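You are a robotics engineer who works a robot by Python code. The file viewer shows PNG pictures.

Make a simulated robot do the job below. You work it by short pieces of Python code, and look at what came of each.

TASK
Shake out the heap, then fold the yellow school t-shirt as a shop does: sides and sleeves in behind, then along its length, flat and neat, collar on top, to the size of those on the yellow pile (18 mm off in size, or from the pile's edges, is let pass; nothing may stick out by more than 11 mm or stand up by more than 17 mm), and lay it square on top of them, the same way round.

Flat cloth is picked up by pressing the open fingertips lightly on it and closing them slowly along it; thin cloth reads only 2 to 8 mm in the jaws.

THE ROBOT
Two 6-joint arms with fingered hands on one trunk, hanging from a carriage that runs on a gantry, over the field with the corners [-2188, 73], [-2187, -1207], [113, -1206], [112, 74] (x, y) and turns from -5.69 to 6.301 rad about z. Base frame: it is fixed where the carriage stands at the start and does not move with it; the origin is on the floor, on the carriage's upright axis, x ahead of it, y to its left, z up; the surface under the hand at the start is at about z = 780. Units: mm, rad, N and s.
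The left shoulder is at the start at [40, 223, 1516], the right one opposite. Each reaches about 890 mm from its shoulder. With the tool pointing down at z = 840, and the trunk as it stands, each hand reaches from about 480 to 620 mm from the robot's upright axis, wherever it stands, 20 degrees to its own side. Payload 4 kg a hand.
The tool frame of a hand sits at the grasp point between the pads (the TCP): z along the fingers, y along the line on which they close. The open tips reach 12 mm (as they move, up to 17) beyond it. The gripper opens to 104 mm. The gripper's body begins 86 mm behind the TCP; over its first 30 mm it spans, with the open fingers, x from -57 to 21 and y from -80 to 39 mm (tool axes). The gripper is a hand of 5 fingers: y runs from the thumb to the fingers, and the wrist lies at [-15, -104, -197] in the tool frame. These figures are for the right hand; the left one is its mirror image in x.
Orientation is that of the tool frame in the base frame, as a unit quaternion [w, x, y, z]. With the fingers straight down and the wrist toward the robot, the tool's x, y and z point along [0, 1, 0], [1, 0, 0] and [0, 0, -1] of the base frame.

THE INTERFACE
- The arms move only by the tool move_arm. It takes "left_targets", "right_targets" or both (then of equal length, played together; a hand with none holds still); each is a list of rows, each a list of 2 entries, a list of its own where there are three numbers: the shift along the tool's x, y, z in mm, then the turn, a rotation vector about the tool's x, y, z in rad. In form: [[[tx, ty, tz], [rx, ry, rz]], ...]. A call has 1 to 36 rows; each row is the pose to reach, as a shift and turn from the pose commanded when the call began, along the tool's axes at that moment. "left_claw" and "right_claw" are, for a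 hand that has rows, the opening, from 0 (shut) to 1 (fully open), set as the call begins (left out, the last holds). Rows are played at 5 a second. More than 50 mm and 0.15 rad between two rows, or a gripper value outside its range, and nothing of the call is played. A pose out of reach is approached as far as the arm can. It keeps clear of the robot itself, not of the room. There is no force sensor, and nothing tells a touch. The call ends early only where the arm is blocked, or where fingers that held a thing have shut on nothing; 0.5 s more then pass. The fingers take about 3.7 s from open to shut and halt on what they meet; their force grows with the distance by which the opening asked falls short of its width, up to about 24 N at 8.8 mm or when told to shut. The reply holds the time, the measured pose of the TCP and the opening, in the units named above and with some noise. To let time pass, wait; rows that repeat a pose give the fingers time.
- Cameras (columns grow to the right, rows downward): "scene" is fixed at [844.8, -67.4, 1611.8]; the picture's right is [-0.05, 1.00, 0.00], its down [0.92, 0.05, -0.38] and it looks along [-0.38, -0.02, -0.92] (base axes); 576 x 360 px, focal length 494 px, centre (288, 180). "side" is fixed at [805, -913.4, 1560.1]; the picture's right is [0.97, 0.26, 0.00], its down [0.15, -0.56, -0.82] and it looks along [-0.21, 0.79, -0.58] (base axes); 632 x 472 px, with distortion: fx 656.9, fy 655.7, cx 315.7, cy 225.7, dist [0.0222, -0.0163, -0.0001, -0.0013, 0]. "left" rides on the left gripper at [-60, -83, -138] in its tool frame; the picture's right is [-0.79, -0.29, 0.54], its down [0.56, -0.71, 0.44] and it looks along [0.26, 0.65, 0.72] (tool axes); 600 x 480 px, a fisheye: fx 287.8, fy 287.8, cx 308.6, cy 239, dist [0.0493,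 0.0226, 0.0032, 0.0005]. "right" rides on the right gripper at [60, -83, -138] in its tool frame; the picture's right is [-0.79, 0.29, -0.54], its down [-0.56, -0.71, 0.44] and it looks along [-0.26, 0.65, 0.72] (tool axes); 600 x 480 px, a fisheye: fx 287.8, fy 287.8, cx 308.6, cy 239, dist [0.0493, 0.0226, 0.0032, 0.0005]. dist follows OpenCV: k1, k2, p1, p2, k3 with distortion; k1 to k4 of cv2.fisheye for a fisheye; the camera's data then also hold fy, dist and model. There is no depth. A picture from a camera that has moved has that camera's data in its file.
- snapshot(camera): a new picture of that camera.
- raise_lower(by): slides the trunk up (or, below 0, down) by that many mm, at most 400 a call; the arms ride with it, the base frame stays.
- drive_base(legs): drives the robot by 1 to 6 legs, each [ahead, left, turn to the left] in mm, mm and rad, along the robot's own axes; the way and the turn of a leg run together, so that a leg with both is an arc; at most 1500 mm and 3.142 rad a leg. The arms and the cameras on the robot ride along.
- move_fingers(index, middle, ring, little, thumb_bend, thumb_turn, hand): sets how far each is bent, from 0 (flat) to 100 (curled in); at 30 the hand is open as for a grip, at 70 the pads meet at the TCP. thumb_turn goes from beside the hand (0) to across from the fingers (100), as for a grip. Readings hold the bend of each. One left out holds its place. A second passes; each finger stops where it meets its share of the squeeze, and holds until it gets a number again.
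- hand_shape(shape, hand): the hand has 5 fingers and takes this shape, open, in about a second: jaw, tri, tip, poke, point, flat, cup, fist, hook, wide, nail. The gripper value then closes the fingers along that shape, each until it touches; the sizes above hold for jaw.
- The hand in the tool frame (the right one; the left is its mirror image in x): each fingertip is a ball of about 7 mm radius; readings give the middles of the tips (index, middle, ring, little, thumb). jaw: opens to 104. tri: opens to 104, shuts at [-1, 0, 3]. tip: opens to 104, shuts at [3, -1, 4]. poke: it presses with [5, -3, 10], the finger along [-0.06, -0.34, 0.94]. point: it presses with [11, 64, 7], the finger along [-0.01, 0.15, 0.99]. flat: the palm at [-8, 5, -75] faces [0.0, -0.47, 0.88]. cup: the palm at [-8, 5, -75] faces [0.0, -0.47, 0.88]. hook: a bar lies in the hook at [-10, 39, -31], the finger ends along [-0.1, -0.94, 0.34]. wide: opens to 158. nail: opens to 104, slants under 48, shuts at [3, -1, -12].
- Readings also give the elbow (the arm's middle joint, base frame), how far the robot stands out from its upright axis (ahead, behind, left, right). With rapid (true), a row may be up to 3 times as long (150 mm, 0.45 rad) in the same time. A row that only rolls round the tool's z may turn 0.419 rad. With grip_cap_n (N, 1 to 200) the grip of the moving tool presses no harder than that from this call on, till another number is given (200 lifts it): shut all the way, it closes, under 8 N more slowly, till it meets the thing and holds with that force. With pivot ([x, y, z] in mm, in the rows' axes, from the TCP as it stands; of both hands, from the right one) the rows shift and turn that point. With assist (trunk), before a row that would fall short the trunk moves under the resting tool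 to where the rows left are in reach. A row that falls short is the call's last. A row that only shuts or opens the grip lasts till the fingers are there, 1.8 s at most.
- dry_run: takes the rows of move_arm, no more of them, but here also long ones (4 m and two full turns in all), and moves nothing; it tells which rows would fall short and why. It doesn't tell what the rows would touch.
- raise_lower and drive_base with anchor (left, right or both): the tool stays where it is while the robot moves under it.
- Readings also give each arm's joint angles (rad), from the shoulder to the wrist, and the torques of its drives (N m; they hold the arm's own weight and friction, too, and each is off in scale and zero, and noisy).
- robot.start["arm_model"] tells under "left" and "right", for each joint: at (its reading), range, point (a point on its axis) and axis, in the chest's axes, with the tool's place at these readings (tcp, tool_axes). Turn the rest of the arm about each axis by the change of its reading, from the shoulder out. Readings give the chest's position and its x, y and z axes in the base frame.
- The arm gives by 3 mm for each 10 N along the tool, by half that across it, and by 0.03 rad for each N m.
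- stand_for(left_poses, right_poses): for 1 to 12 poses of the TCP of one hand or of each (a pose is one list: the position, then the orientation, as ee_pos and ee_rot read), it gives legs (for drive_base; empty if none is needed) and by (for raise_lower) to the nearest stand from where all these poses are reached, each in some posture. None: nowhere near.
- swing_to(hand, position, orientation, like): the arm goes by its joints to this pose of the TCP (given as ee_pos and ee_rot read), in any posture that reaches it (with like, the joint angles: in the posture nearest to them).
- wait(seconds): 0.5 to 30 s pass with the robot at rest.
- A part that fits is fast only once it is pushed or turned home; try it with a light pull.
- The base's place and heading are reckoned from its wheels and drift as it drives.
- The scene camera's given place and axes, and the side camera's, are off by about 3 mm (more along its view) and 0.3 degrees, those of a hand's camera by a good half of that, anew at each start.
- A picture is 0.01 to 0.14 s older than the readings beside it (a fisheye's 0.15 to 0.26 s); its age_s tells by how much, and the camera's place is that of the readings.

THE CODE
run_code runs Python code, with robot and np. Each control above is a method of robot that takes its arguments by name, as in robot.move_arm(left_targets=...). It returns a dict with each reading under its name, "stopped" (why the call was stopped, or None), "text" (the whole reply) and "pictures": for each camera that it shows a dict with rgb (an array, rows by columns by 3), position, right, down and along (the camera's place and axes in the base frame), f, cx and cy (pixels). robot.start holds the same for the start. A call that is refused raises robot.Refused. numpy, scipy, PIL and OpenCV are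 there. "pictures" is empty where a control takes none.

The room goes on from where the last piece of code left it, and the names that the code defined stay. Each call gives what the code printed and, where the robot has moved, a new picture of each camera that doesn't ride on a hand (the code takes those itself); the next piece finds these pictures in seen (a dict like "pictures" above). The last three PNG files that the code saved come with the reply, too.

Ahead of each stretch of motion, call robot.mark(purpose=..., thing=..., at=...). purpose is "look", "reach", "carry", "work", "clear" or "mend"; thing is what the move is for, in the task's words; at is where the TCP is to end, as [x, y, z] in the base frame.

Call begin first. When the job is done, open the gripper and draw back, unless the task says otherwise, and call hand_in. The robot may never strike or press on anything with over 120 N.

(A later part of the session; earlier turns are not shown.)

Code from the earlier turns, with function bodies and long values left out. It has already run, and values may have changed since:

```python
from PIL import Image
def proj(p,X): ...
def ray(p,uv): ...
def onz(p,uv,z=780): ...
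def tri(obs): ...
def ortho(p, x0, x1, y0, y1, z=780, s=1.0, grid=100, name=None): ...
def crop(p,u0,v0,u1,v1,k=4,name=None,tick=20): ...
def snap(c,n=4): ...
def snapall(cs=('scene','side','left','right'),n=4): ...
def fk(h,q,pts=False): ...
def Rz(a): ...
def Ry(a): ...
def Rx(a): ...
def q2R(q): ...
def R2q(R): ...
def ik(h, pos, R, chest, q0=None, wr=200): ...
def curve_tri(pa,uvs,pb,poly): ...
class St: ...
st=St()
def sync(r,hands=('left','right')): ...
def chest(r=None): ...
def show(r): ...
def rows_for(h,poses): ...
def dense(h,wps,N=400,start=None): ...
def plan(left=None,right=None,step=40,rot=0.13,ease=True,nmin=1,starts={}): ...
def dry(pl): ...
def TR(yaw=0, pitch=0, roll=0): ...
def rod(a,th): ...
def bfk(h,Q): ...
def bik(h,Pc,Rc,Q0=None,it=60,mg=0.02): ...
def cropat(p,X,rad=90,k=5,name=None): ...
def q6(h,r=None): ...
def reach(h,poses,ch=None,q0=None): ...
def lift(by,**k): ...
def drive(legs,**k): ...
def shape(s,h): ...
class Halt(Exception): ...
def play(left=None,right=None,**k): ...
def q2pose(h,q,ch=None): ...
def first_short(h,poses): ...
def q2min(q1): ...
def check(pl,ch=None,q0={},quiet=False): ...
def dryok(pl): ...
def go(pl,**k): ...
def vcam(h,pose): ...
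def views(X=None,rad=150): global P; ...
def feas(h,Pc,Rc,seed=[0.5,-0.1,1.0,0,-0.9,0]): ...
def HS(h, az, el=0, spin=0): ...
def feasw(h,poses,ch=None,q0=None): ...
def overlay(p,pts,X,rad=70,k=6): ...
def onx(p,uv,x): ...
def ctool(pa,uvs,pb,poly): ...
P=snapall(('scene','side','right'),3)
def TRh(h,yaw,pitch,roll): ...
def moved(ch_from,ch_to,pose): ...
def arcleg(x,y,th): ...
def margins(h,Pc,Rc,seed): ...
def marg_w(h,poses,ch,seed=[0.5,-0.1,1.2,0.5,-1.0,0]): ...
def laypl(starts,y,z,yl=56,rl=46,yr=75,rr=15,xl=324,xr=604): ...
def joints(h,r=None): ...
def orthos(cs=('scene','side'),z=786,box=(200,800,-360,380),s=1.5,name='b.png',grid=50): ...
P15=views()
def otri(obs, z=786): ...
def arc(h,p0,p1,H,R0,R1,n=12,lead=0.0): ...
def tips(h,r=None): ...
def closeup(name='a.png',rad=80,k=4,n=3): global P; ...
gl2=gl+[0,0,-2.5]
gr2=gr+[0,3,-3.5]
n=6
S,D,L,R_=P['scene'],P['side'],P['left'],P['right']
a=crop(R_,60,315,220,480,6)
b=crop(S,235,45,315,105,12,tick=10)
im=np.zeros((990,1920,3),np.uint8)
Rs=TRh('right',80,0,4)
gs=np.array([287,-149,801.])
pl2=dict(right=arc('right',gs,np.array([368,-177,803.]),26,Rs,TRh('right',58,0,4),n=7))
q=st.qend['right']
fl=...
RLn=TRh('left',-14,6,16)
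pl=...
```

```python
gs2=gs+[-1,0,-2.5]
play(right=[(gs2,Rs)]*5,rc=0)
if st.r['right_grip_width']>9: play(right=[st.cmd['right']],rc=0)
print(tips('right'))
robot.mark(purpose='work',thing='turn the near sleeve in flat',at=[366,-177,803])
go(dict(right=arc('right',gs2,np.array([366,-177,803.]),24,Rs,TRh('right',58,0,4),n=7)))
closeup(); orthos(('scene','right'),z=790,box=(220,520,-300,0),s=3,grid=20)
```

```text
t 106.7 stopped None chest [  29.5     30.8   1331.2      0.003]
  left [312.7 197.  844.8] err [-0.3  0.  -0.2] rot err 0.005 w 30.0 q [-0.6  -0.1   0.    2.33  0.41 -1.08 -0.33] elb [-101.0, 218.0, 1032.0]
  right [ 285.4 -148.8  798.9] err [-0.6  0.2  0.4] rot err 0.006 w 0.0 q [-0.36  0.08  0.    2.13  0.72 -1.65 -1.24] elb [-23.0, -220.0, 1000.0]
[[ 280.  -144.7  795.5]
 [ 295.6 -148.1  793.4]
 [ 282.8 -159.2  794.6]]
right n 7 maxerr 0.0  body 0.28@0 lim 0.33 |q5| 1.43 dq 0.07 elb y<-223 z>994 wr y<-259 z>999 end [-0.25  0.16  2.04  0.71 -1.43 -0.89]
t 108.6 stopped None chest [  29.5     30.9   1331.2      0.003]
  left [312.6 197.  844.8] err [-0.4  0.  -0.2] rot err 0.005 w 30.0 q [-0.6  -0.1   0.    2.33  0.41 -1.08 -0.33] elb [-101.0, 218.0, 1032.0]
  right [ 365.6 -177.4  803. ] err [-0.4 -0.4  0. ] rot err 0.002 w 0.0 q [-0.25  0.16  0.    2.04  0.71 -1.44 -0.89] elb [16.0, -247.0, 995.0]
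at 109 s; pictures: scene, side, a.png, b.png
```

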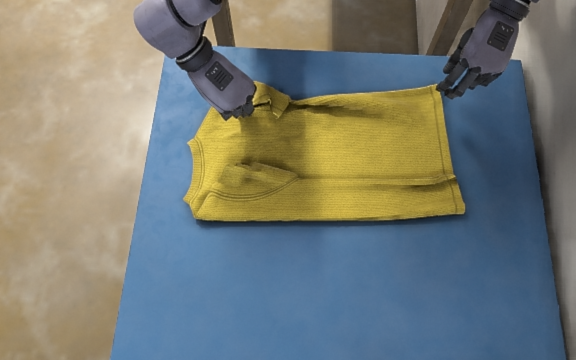

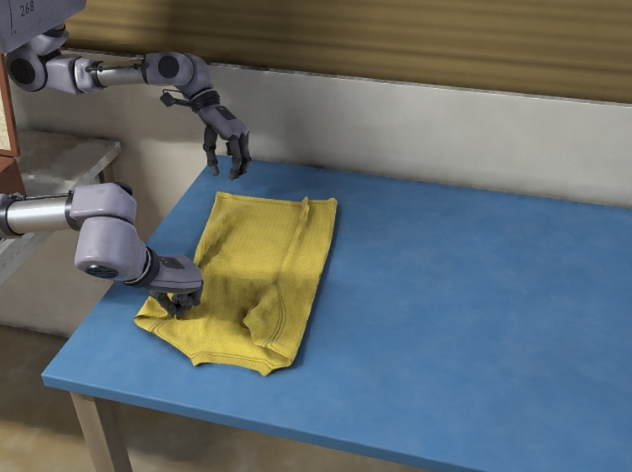

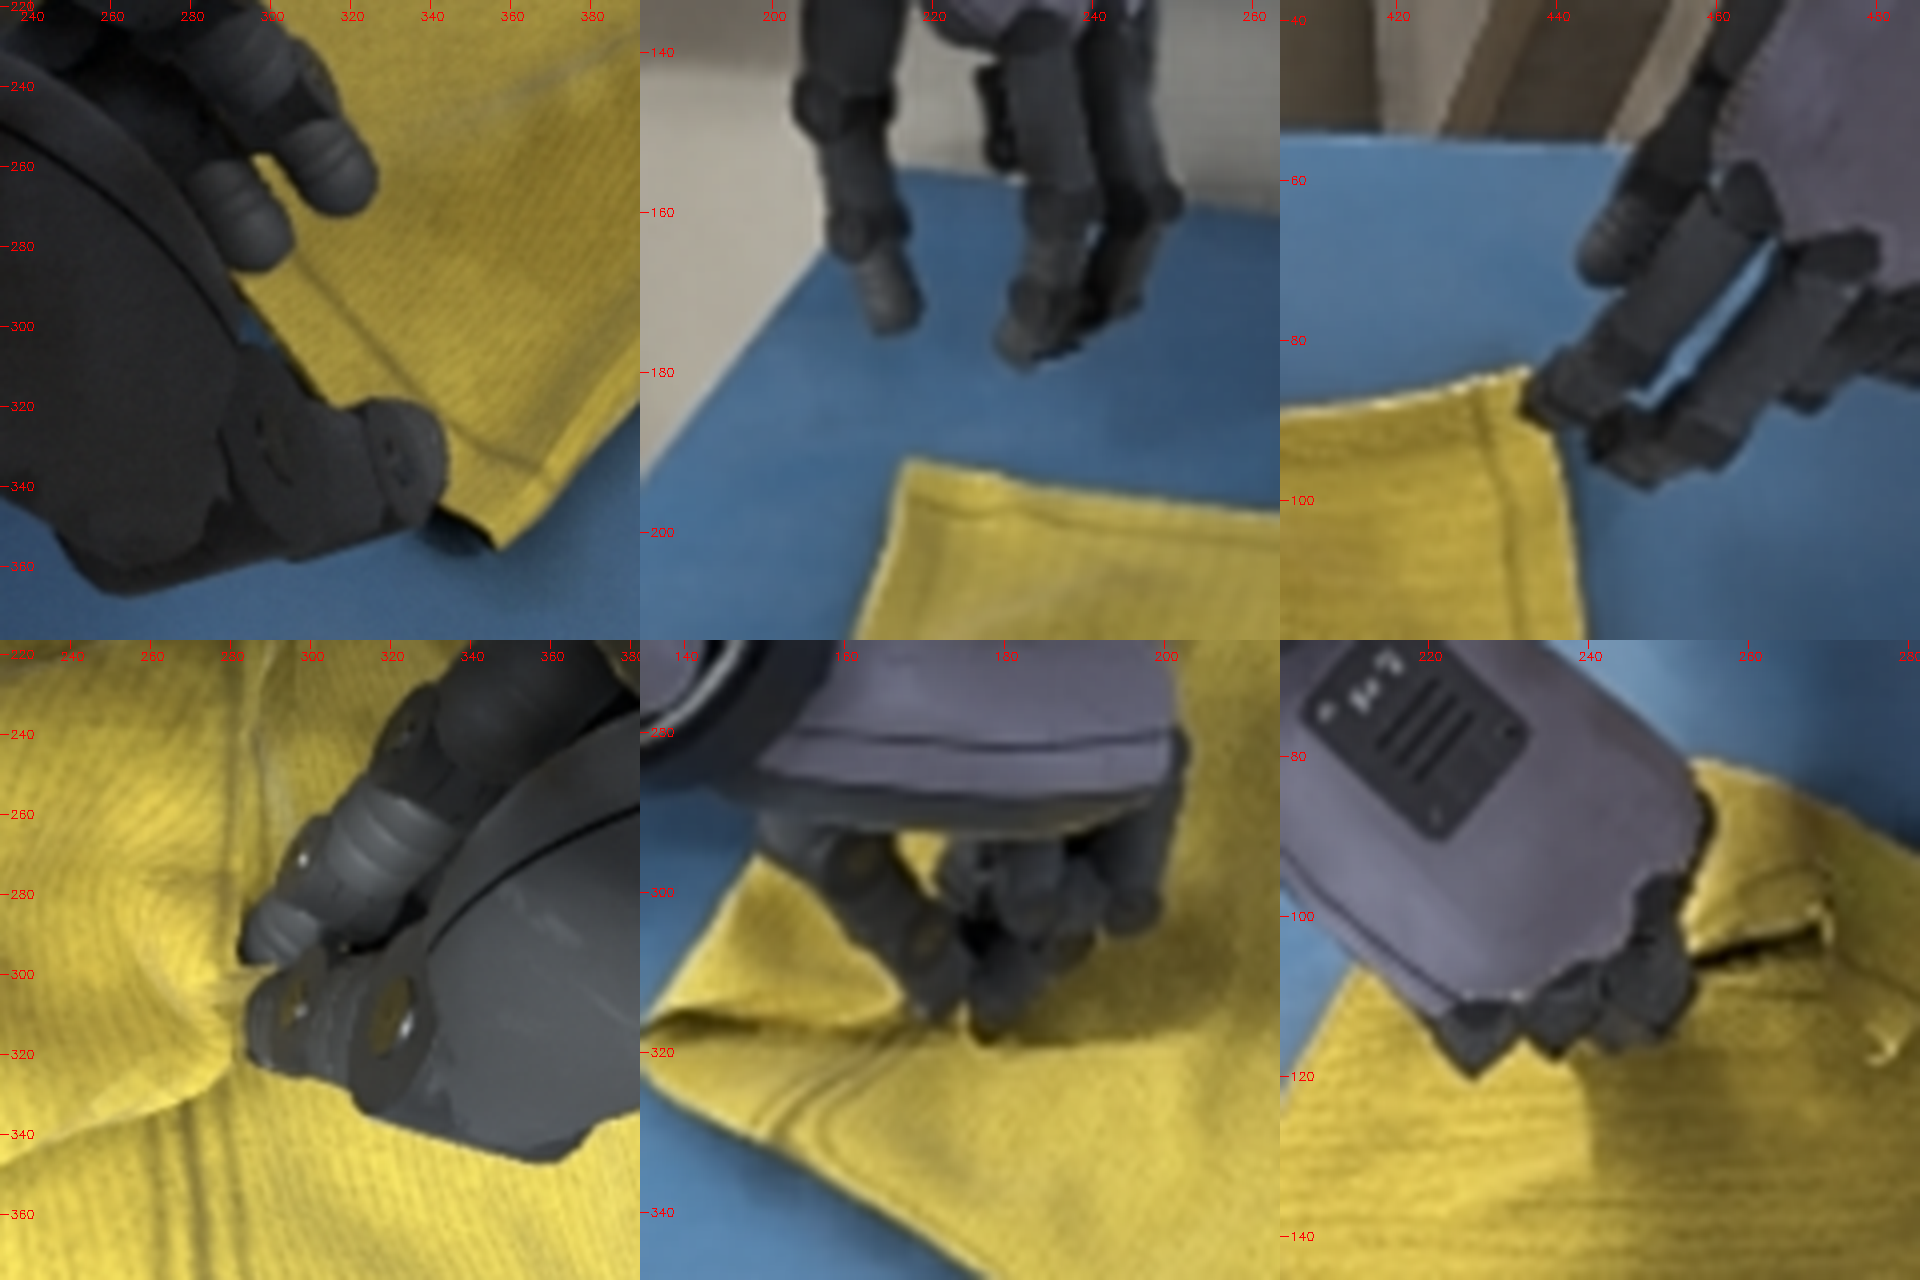

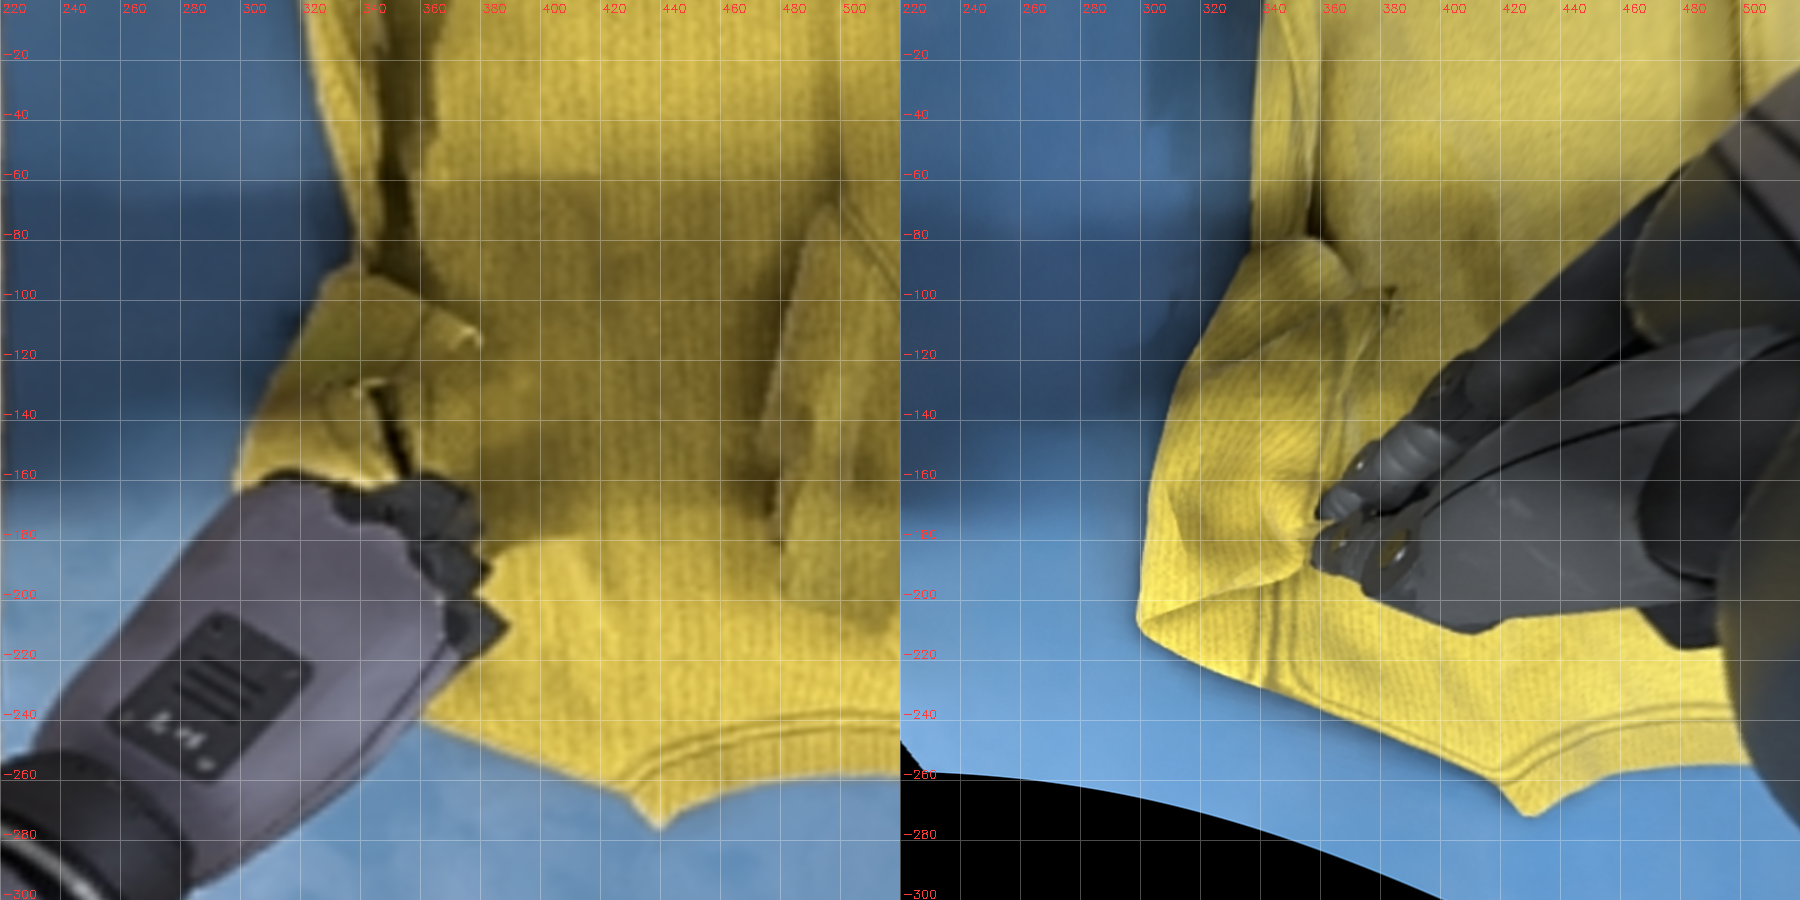

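```python
R0=st.cmd['right']
play(right=[R0],rc=0.22,quiet=True)
robot.mark(purpose='reach',thing='near side and sleeve of the yellow t-shirt',at=[312,-200,860])
go(plan(right=[(R0[0]+[0,-2,28],R0[1]),((312,-200,862),TRh('right',0,8,16))],step=25),rc=0.3)
P17=views(); orthos(('scene','side'))
Image.fromarray(np.hstack([ortho(P[c],220,620,-300,260,z=790,s=2,grid=20) for c in ('left','right')])).save('c.png')
```

```text
right n 11 maxerr 0.0  body 0.30@10 lim 0.15 |q5| 0.83 dq 0.10 elb y<-231 z>995 wr y<-269 z>1010 end [-0.72  0.11  2.36  0.3  -0.83  0.08]
t 112.5 stopped None chest [  29.6     30.9   1331.2      0.003]
  left [313.  197.  844.9] err [ 0.   0.  -0.1] rot err 0.005 w 30.0 q [-0.6  -0.1   0.    2.33  0.41 -1.08 -0.33] elb [-101.0, 218.0, 1032.0]
  right [ 311.3 -199.8  862.7] err [-0.7  0.2  0.7] rot err 0.003 w 32.3 q [-0.72  0.11  0.    2.37  0.3  -0.83  0.08] elb [-134.0, -231.0, 1055.0]
at 112 s; pictures: scene, side, a.png, b.png, c.png
```

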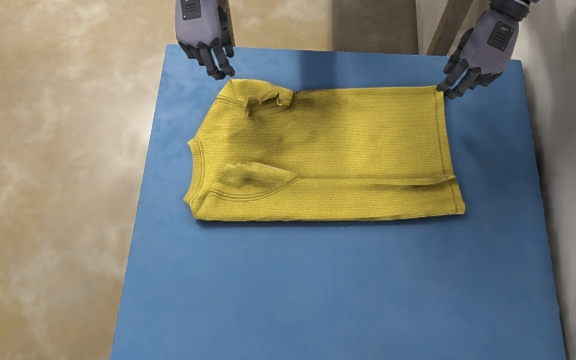

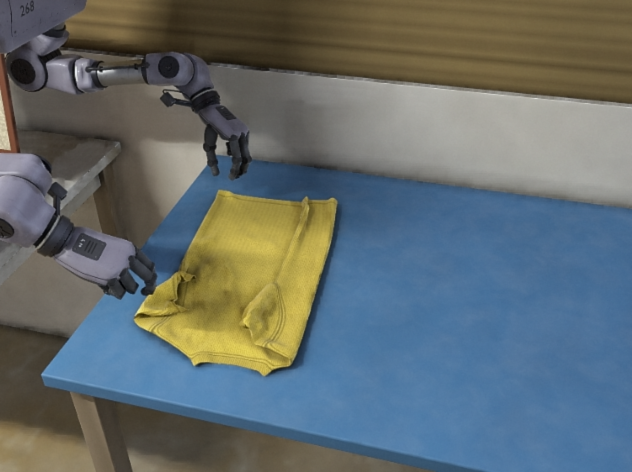

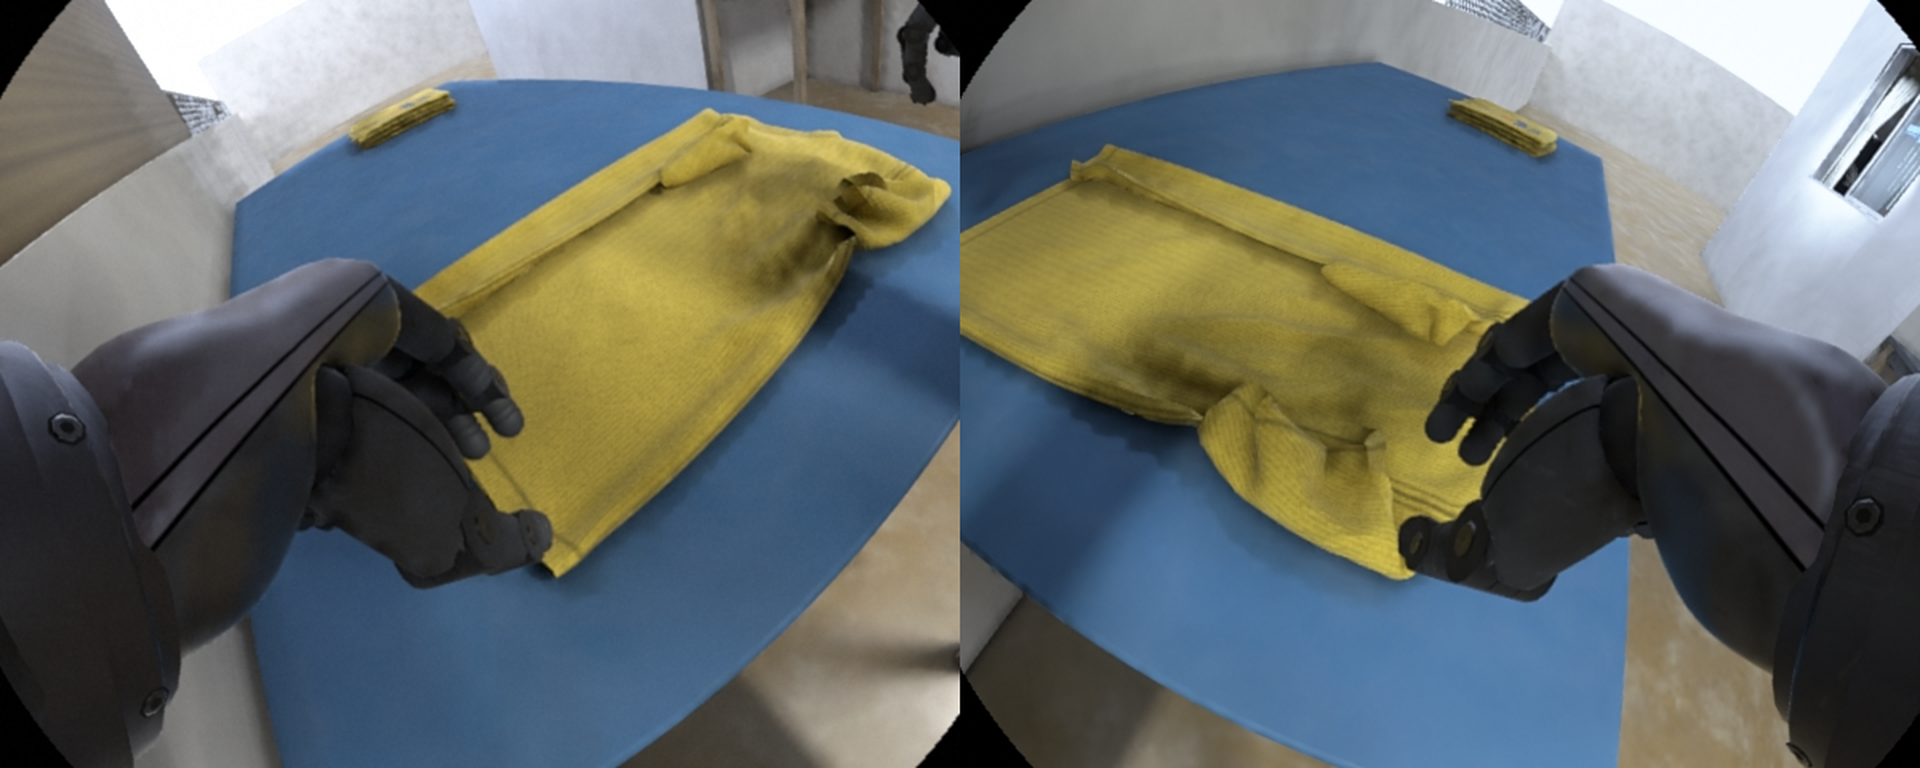

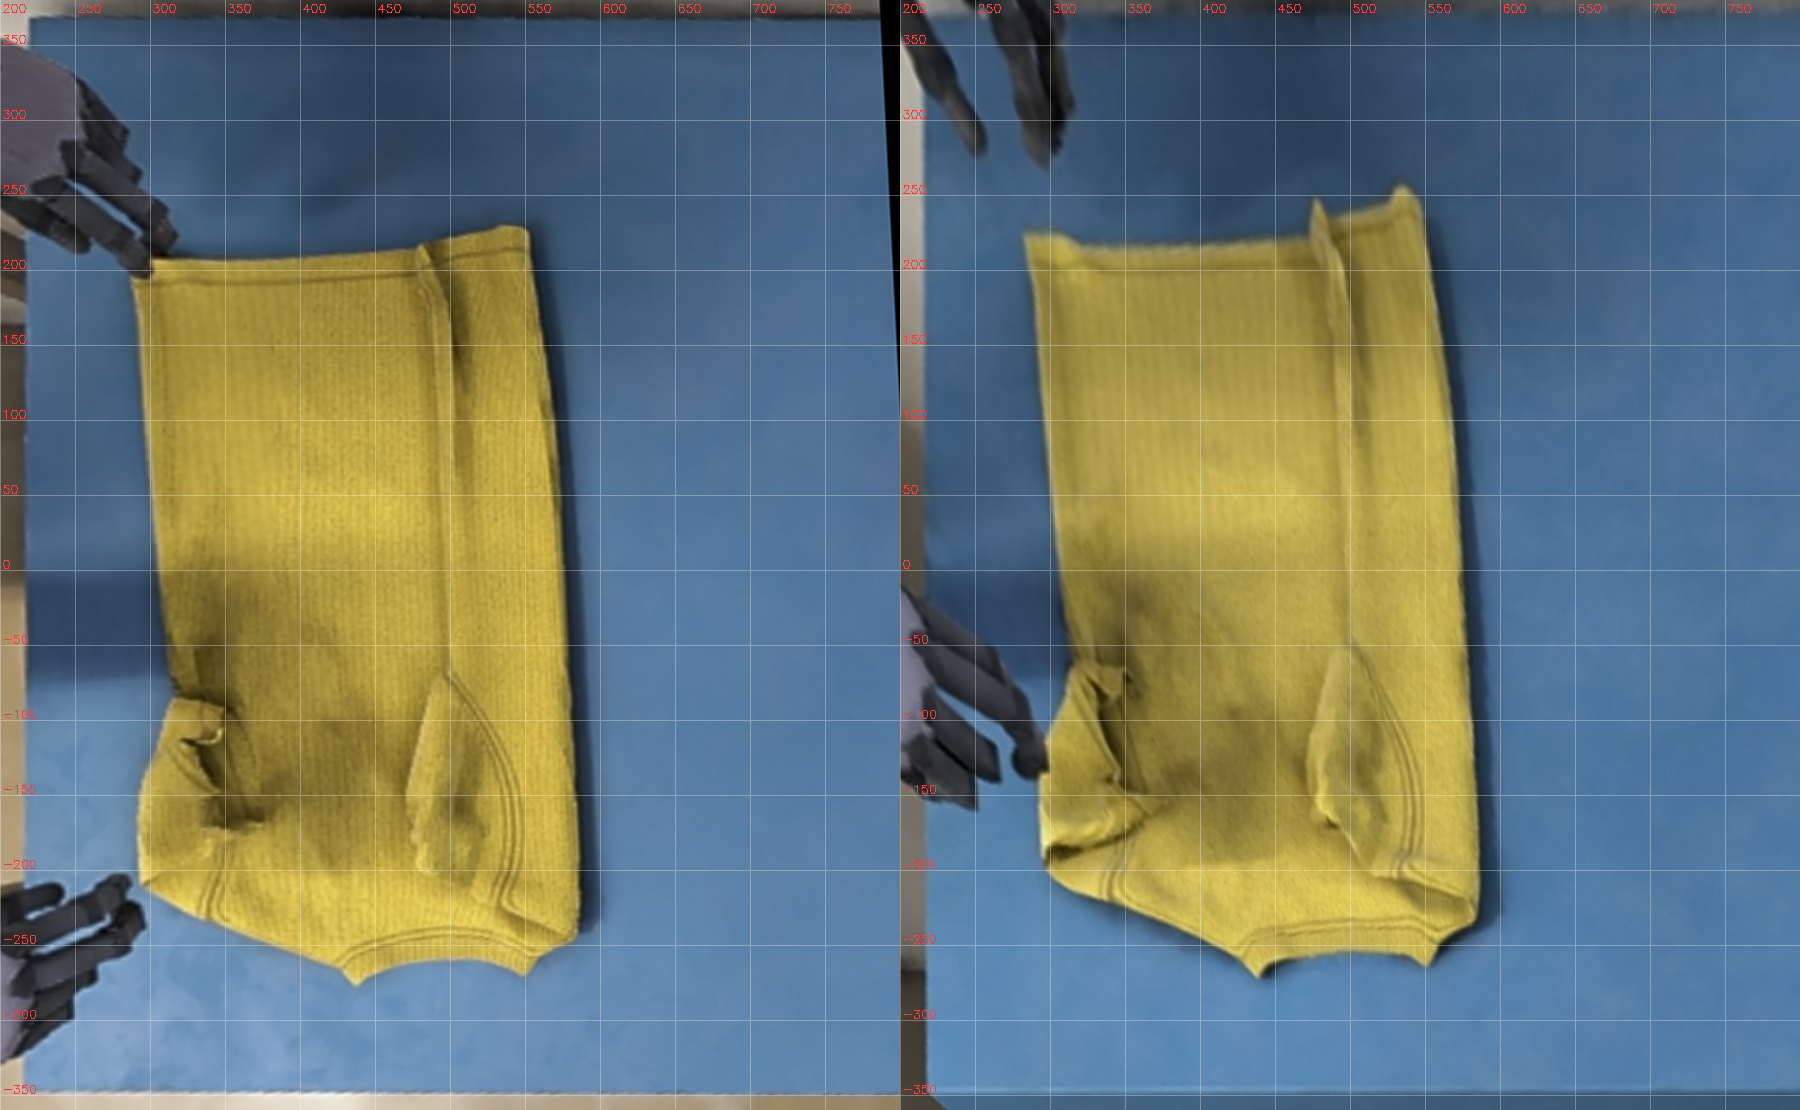

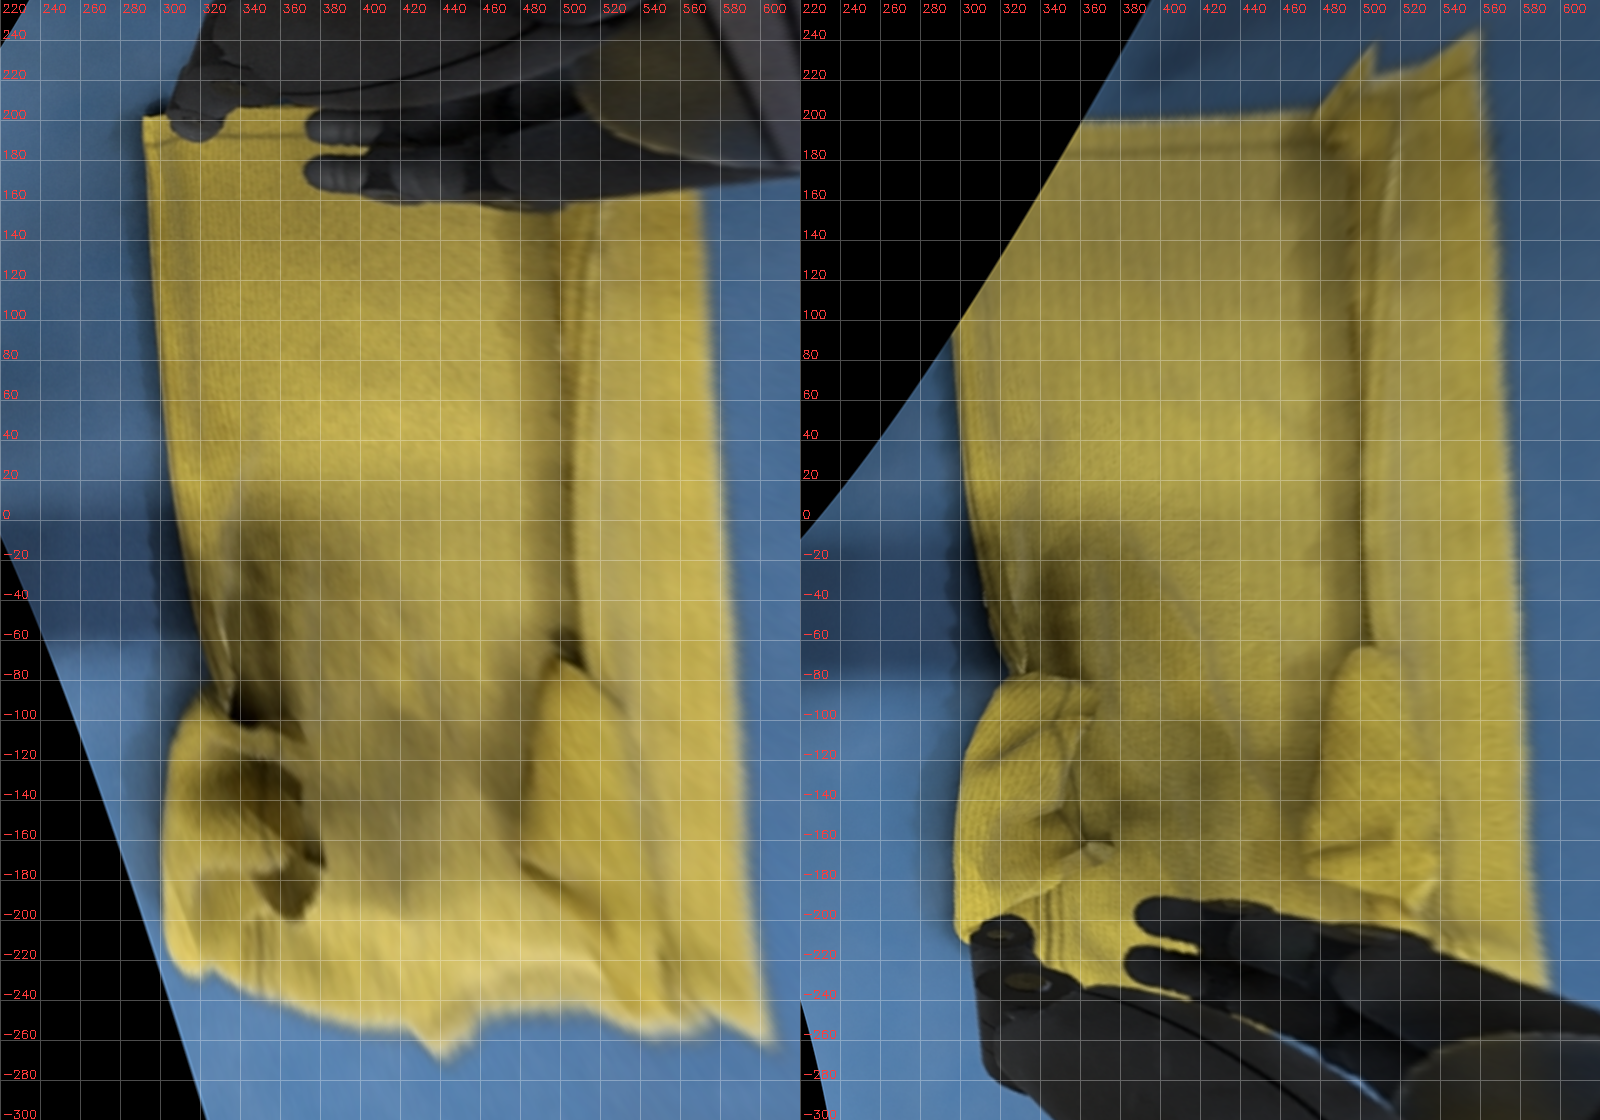

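```python
RL=TRh('left',-10,8,16); RR=TRh('right',0,10,12)
gl=np.array([302,181,795.5]); gr=np.array([306,-187,796.])
pl=plan(left=[(gl+[1,2,20],RL),(gl,RL)],right=[(gr+[1,-2,22],RR),(gr,RR)],step=22)
go(pl)
gl2=gl+[0,0,-1.5]; gr2=gr+[0,0,-2.0]; n=6
play(left=[(gl+(gl2-gl)*min(1,(i+1)/4),RL) for i in range(n)],right=[(gr+(gr2-gr)*min(1,(i+1)/4),RR) for i in range(n)],lc=0,rc=0)
if max(st.r['left_grip_width'],st.r['right_grip_width'])>9: play(left=[st.cmd['left']],right=[st.cmd['right']],lc=0,rc=0)
for h in ('left','right'): print(h,tips(h).tolist(),st.r[h+'_joint torques'])
fl=dict(left=arc('left',gl2,np.array([412,193,802.]),48,RL,TRh('left',-10,-22,18)),right=arc('right',gr2,np.array([472,-181,812.]),70,RR,TRh('right',4,-22,12)))
check(fl)
robot.mark(purpose='work',thing='fold the near side and sleeve in',at=[472,-181,812])
go({h:fl[h][:4] for h in fl})
closeup();
```

```text
left n 5 maxerr 0.0  body -0.00@2 lim 0.20 |q5| 0.87 dq 0.07 elb y<211 z>1034 wr y<290 z>965 end [-0.65 -0.19  2.18  0.42 -0.87 -0.43]
right n 5 maxerr 0.0  body 0.15@4 lim 0.17 |q5| 0.65 dq 0.07 elb y<-178 z>1050 wr y<-243 z>965 end [-0.7  -0.04  2.16  0.27 -0.65 -0.13]
DRY left row 3, 4, 5 (row 3: the arm would meet the robot's body; short by 10.0 mm and 0.017 rad; another posture of the arm reaches the last pose; with assist the robot looks for a place from which the rows are in reach)
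Traceback (most recent call last):
  File "code65", line 5, in <module>
    go(pl)
    ~~^^^^
  File "code16", line 27, in go
    if not dryok(pl): raise Halt('dry run fails')
                      ^^^^^^^^^^^^^^^^^^^^^^^^^^^
Halt: dry run fails
at 112 s; pictures: scene, side
```

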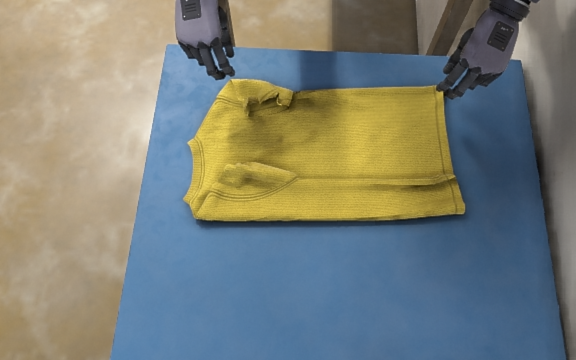

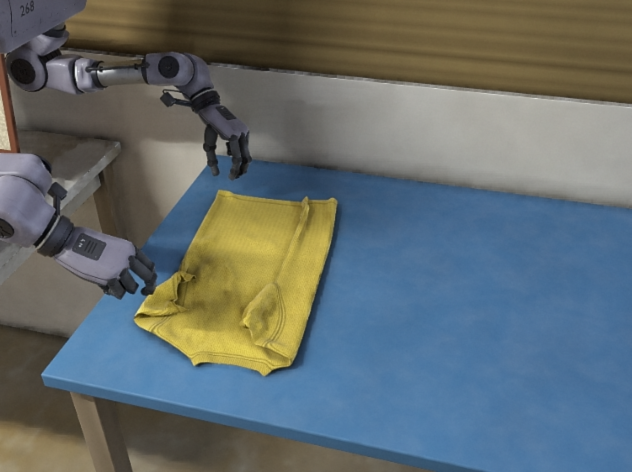

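```python
RL=TRh('left',-20,8,18); gl=np.array([302,183,795.5]); gl2=gl+[0,0,-1.5]; gr2=gr+[0,0,-2.0]
pl=plan(left=[(gl+[1,2,20],RL),(gl,RL)],right=[(gr+[1,-2,22],RR),(gr,RR)],step=22)
fl=dict(left=arc('left',gl2,np.array([412,195,802.]),48,RL,TRh('left',-18,-20,20)),right=arc('right',gr2,np.array([472,-181,812.]),70,RR,TRh('right',4,-22,12)))
allp={h:pl[h]+fl[h] for h in pl}
if check(allp) and dryok(allp):
    go(pl); n=6
    play(left=[(gl+(gl2-gl)*min(1,(i+1)/4),RL) for i in range(n)],right=[(gr+(gr2-gr)*min(1,(i+1)/4),RR) for i in range(n)],lc=0,rc=0)
    if max(st.r['left_grip_width'],st.r['right_grip_width'])>9: play(left=[st.cmd['left']],right=[st.cmd['right']],lc=0,rc=0)
    for h in ('left','right'): print(h,tips(h).tolist(),st.r[h+'_joint torques'])
    robot.mark(purpose='work',thing='fold the near side and sleeve in',at=[472,-181,812])
    go({h:fl[h][:4] for h in fl})
    closeup();
```

```text
left n 17 maxerr 0.0  body 0.08@10 lim 0.20 |q5| 0.97 dq 0.09 elb y<241 z>987 wr y<299 z>962 end [-0.02 -0.1   1.82  0.27 -1.58 -0.13]
right n 17 maxerr 0.0  body 0.13@9 lim 0.17 |q5| 0.65 dq 0.15 elb y<-170 z>986 wr y<-238 z>965 end [ 0.12 -0.04  1.7   0.14 -1.55  0.05]
left n 5 maxerr 0.0  body 0.09@0 lim 0.20 |q5| 0.97 dq 0.07 elb y<241 z>1031 wr y<299 z>962 end [-0.6  -0.04  2.17  0.6  -0.97 -0.49]
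right n 5 maxerr 0.0  body 0.15@4 lim 0.17 |q5| 0.65 dq 0.07 elb y<-178 z>1050 wr y<-243 z>965 end [-0.7  -0.04  2.16  0.27 -0.65 -0.13]
t 113.9 stopped None chest [  29.5     30.9   1331.3      0.003]
  left [301.9 183.6 796.1] err [-0.1  0.6  0.6] rot err 0.005 w 30.8 q [-0.6  -0.04  0.    2.17  0.6  -0.96 -0.49] elb [-102.0, 241.0, 1031.0]
  right [ 305.6 -186.8  796.4] err [-0.4  0.2  0.4] rot err 0.002 w 32.3 q [-0.7  -0.05  0.    2.16  0.27 -0.65 -0.13] elb [-130.0, -177.0, 1050.0]
t 117.3 stopped None chest [  30.      30.9   1331.3      0.003]
  left [303.5 182.7 796.3] err [ 1.5 -0.3  2.3] rot err 0.011 w 0.0 q [-0.61 -0.04  0.    2.17  0.6  -0.96 -0.5 ] elb [-102.0, 240.0, 1031.0]
  right [ 306.4 -187.2  796. ] err [ 0.4 -0.2  2. ] rot err 0.002 w 0.0 q [-0.7  -0.04  0.    2.16  0.27 -0.65 -0.13] elb [-130.0, -177.0, 1050.0]
left [[300.9, 177.0, 795.5], [310.4, 188.8, 789.2], [300.0, 185.9, 790.6]] [0.68, 0.04, 0.94, 5.32, -1.03, 0.13, -0.19]
right [[309.2, -181.3, 794.2], [309.8, -196.3, 788.8], [296.6, -186.8, 790.4]] [-5.42, -0.28, 0.02, 6.4, -0.93, 0.09, -0.26]
left n 4 maxerr 0.0  body 0.09@3 lim 0.26 |q5| 1.05 dq 0.09 elb y<234 z>1009 wr y<296 z>978 end [-0.44 -0.1   2.25  0.41 -1.32 -0.29]
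right n 4 maxerr 0.0  body 0.13@3 lim 0.20 |q5| 0.77 dq 0.15 elb y<-171 z>1012 wr y<-243 z>987 end [-0.48 -0.06  2.31  0.16 -1.21 -0.01]
t 119.3 stopped None chest [  29.5     30.9   1331.2      0.003]
  left [329.4 185.9 837.4] err [-0.1 -0.1 -0.2] rot err 0.006 w 0.0 q [-0.44 -0.1   0.    2.25  0.42 -1.31 -0.29] elb [-51.0, 221.1, 1009.0]
  right [ 347.9 -185.7  858.7] err [ 0.4 -0.2 -0.4] rot err 0.006 w 0.0 q [-0.48 -0.07  0.    2.31  0.15 -1.21 -0.  ] elb [-60.0, -170.0, 1012.0]
at 119 s; pictures: scene, side, a.png
```

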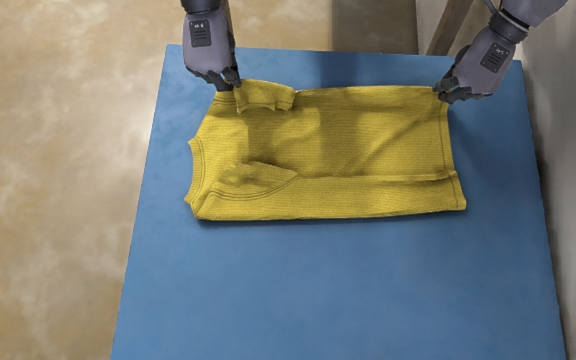

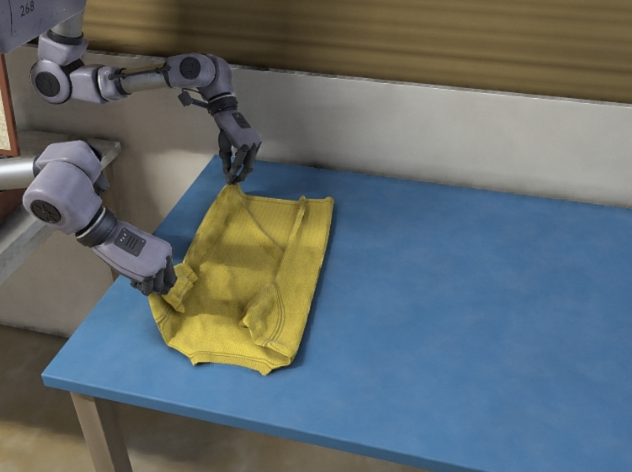

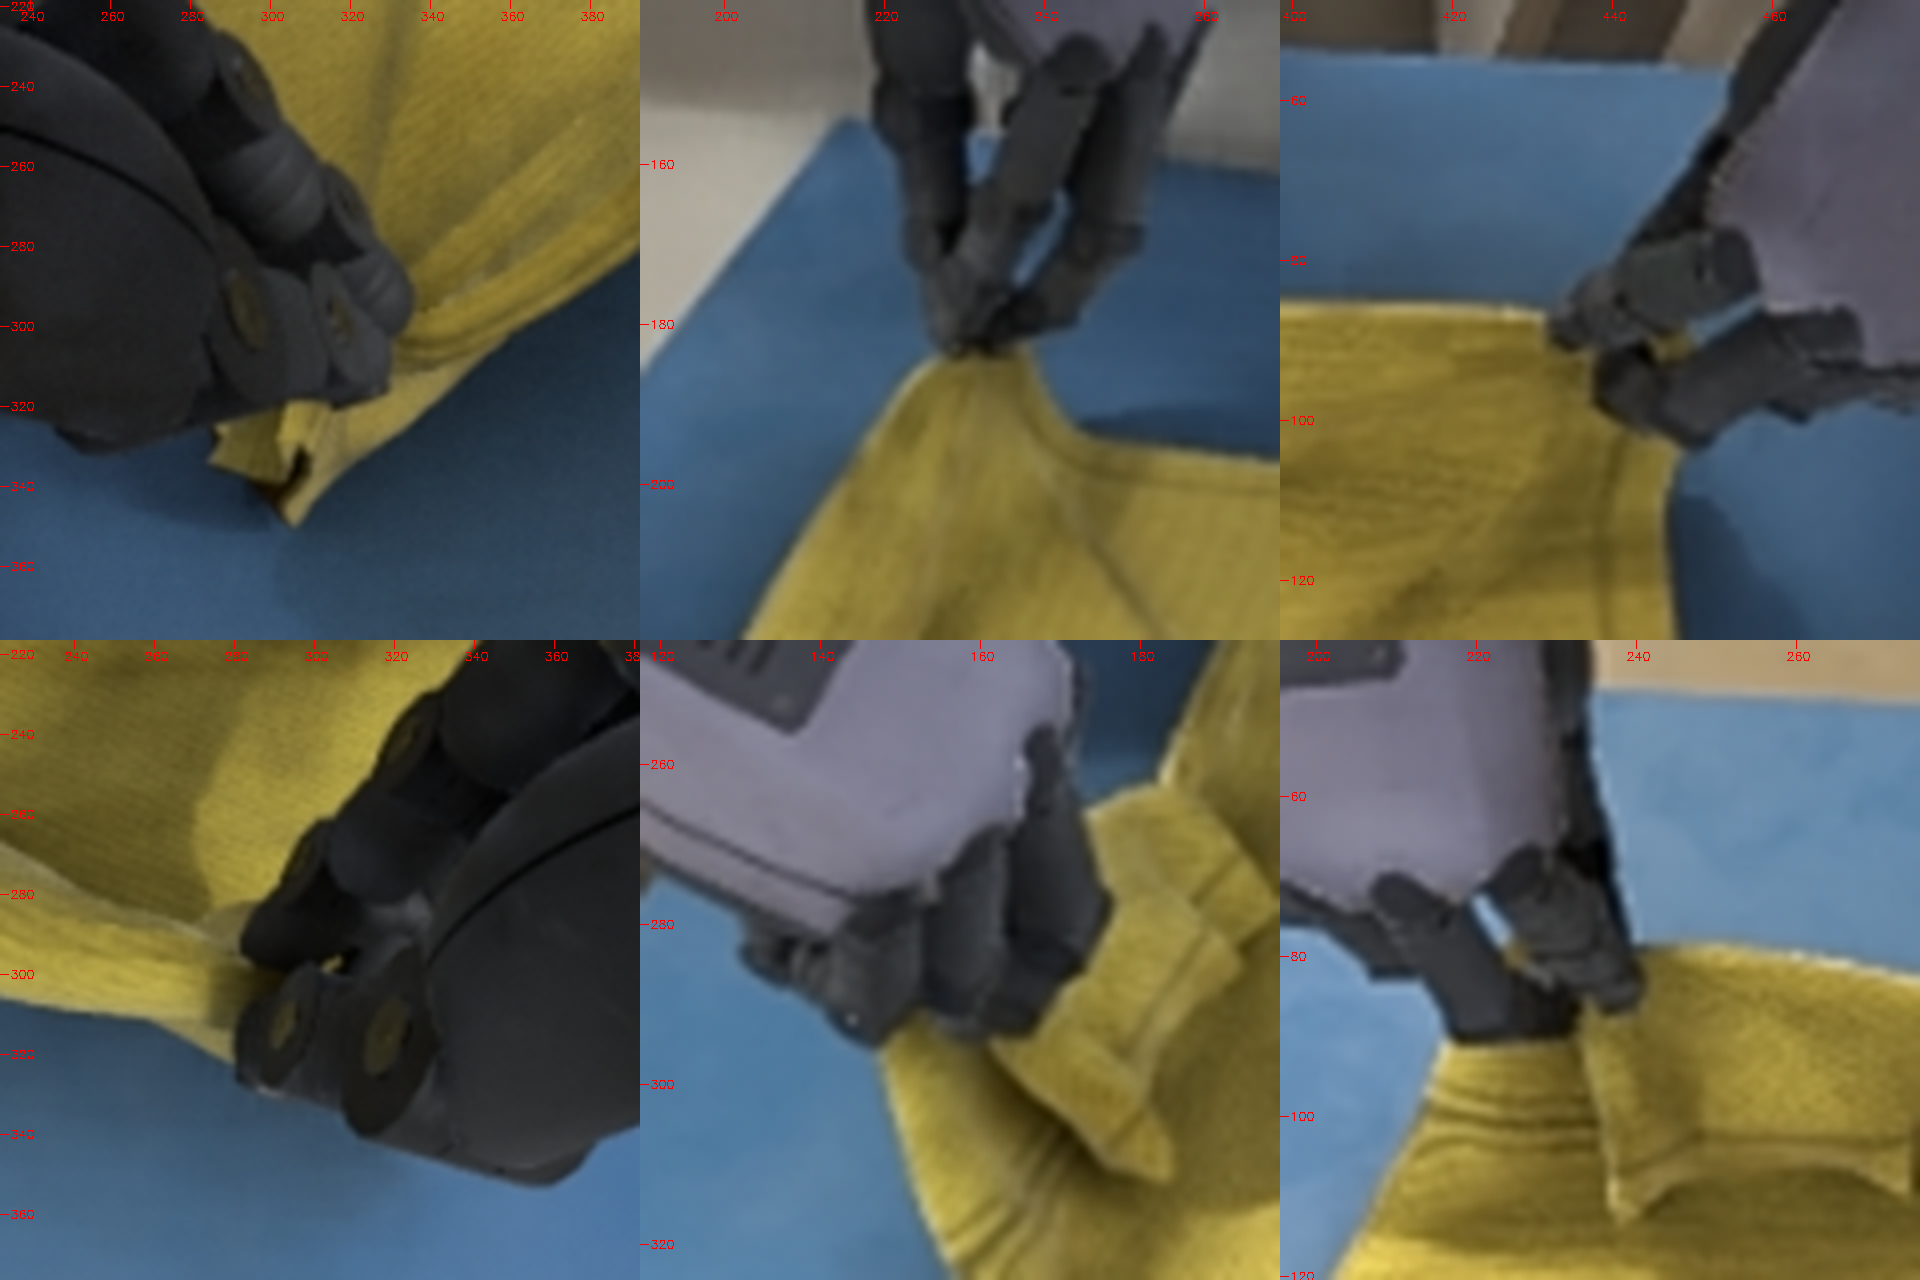

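```python
pl=plan(left=[((352,190,840),TRh('left',-19,-10,19)),((378,193,828),TRh('left',-18,-16,20)),((394,195,815),TRh('left',-18,-20,20)),((402,196,803),TRh('left',-18,-20,20))],
        right=[((378,-184,852),TRh('right',3,-22,12)),((420,-183,845),TRh('right',4,-28,12)),((452,-182,832),TRh('right',4,-26,12)),((472,-181,813),TRh('right',4,-22,12))],step=17,rot=0.1)
go(pl)
closeup(); orthos()
```

```text
left n 11 maxerr 0.0  body 0.07@3 lim 0.27 |q5| 1.35 dq 0.06 elb y<220 z>988 wr y<292 z>1008 end [-0.05 -0.1   1.86  0.27 -1.59 -0.13]
right n 11 maxerr 0.0  body 0.13@0 lim 0.22 |q5| 1.28 dq 0.15 elb y<-171 z>986 wr y<-238 z>1028 end [ 0.12 -0.04  1.7   0.14 -1.56  0.05]
t 122.7 stopped None chest [  29.5     30.9   1331.2      0.003]
  left [401.4 196.1 802.6] err [-0.6  0.1 -0.4] rot err 0.003 w 0.0 q [-0.05 -0.1   0.    1.86  0.26 -1.59 -0.13] elb [82.0, 219.0, 988.0]
  right [ 472.1 -181.   813.3] err [0.1 0.  0.3] rot err 0.005 w 0.0 q [ 0.12 -0.04  0.    1.7   0.14 -1.56  0.06] elb [141.0, -177.0, 994.0]
at 123 s; pictures: scene, side, a.png, b.png
```

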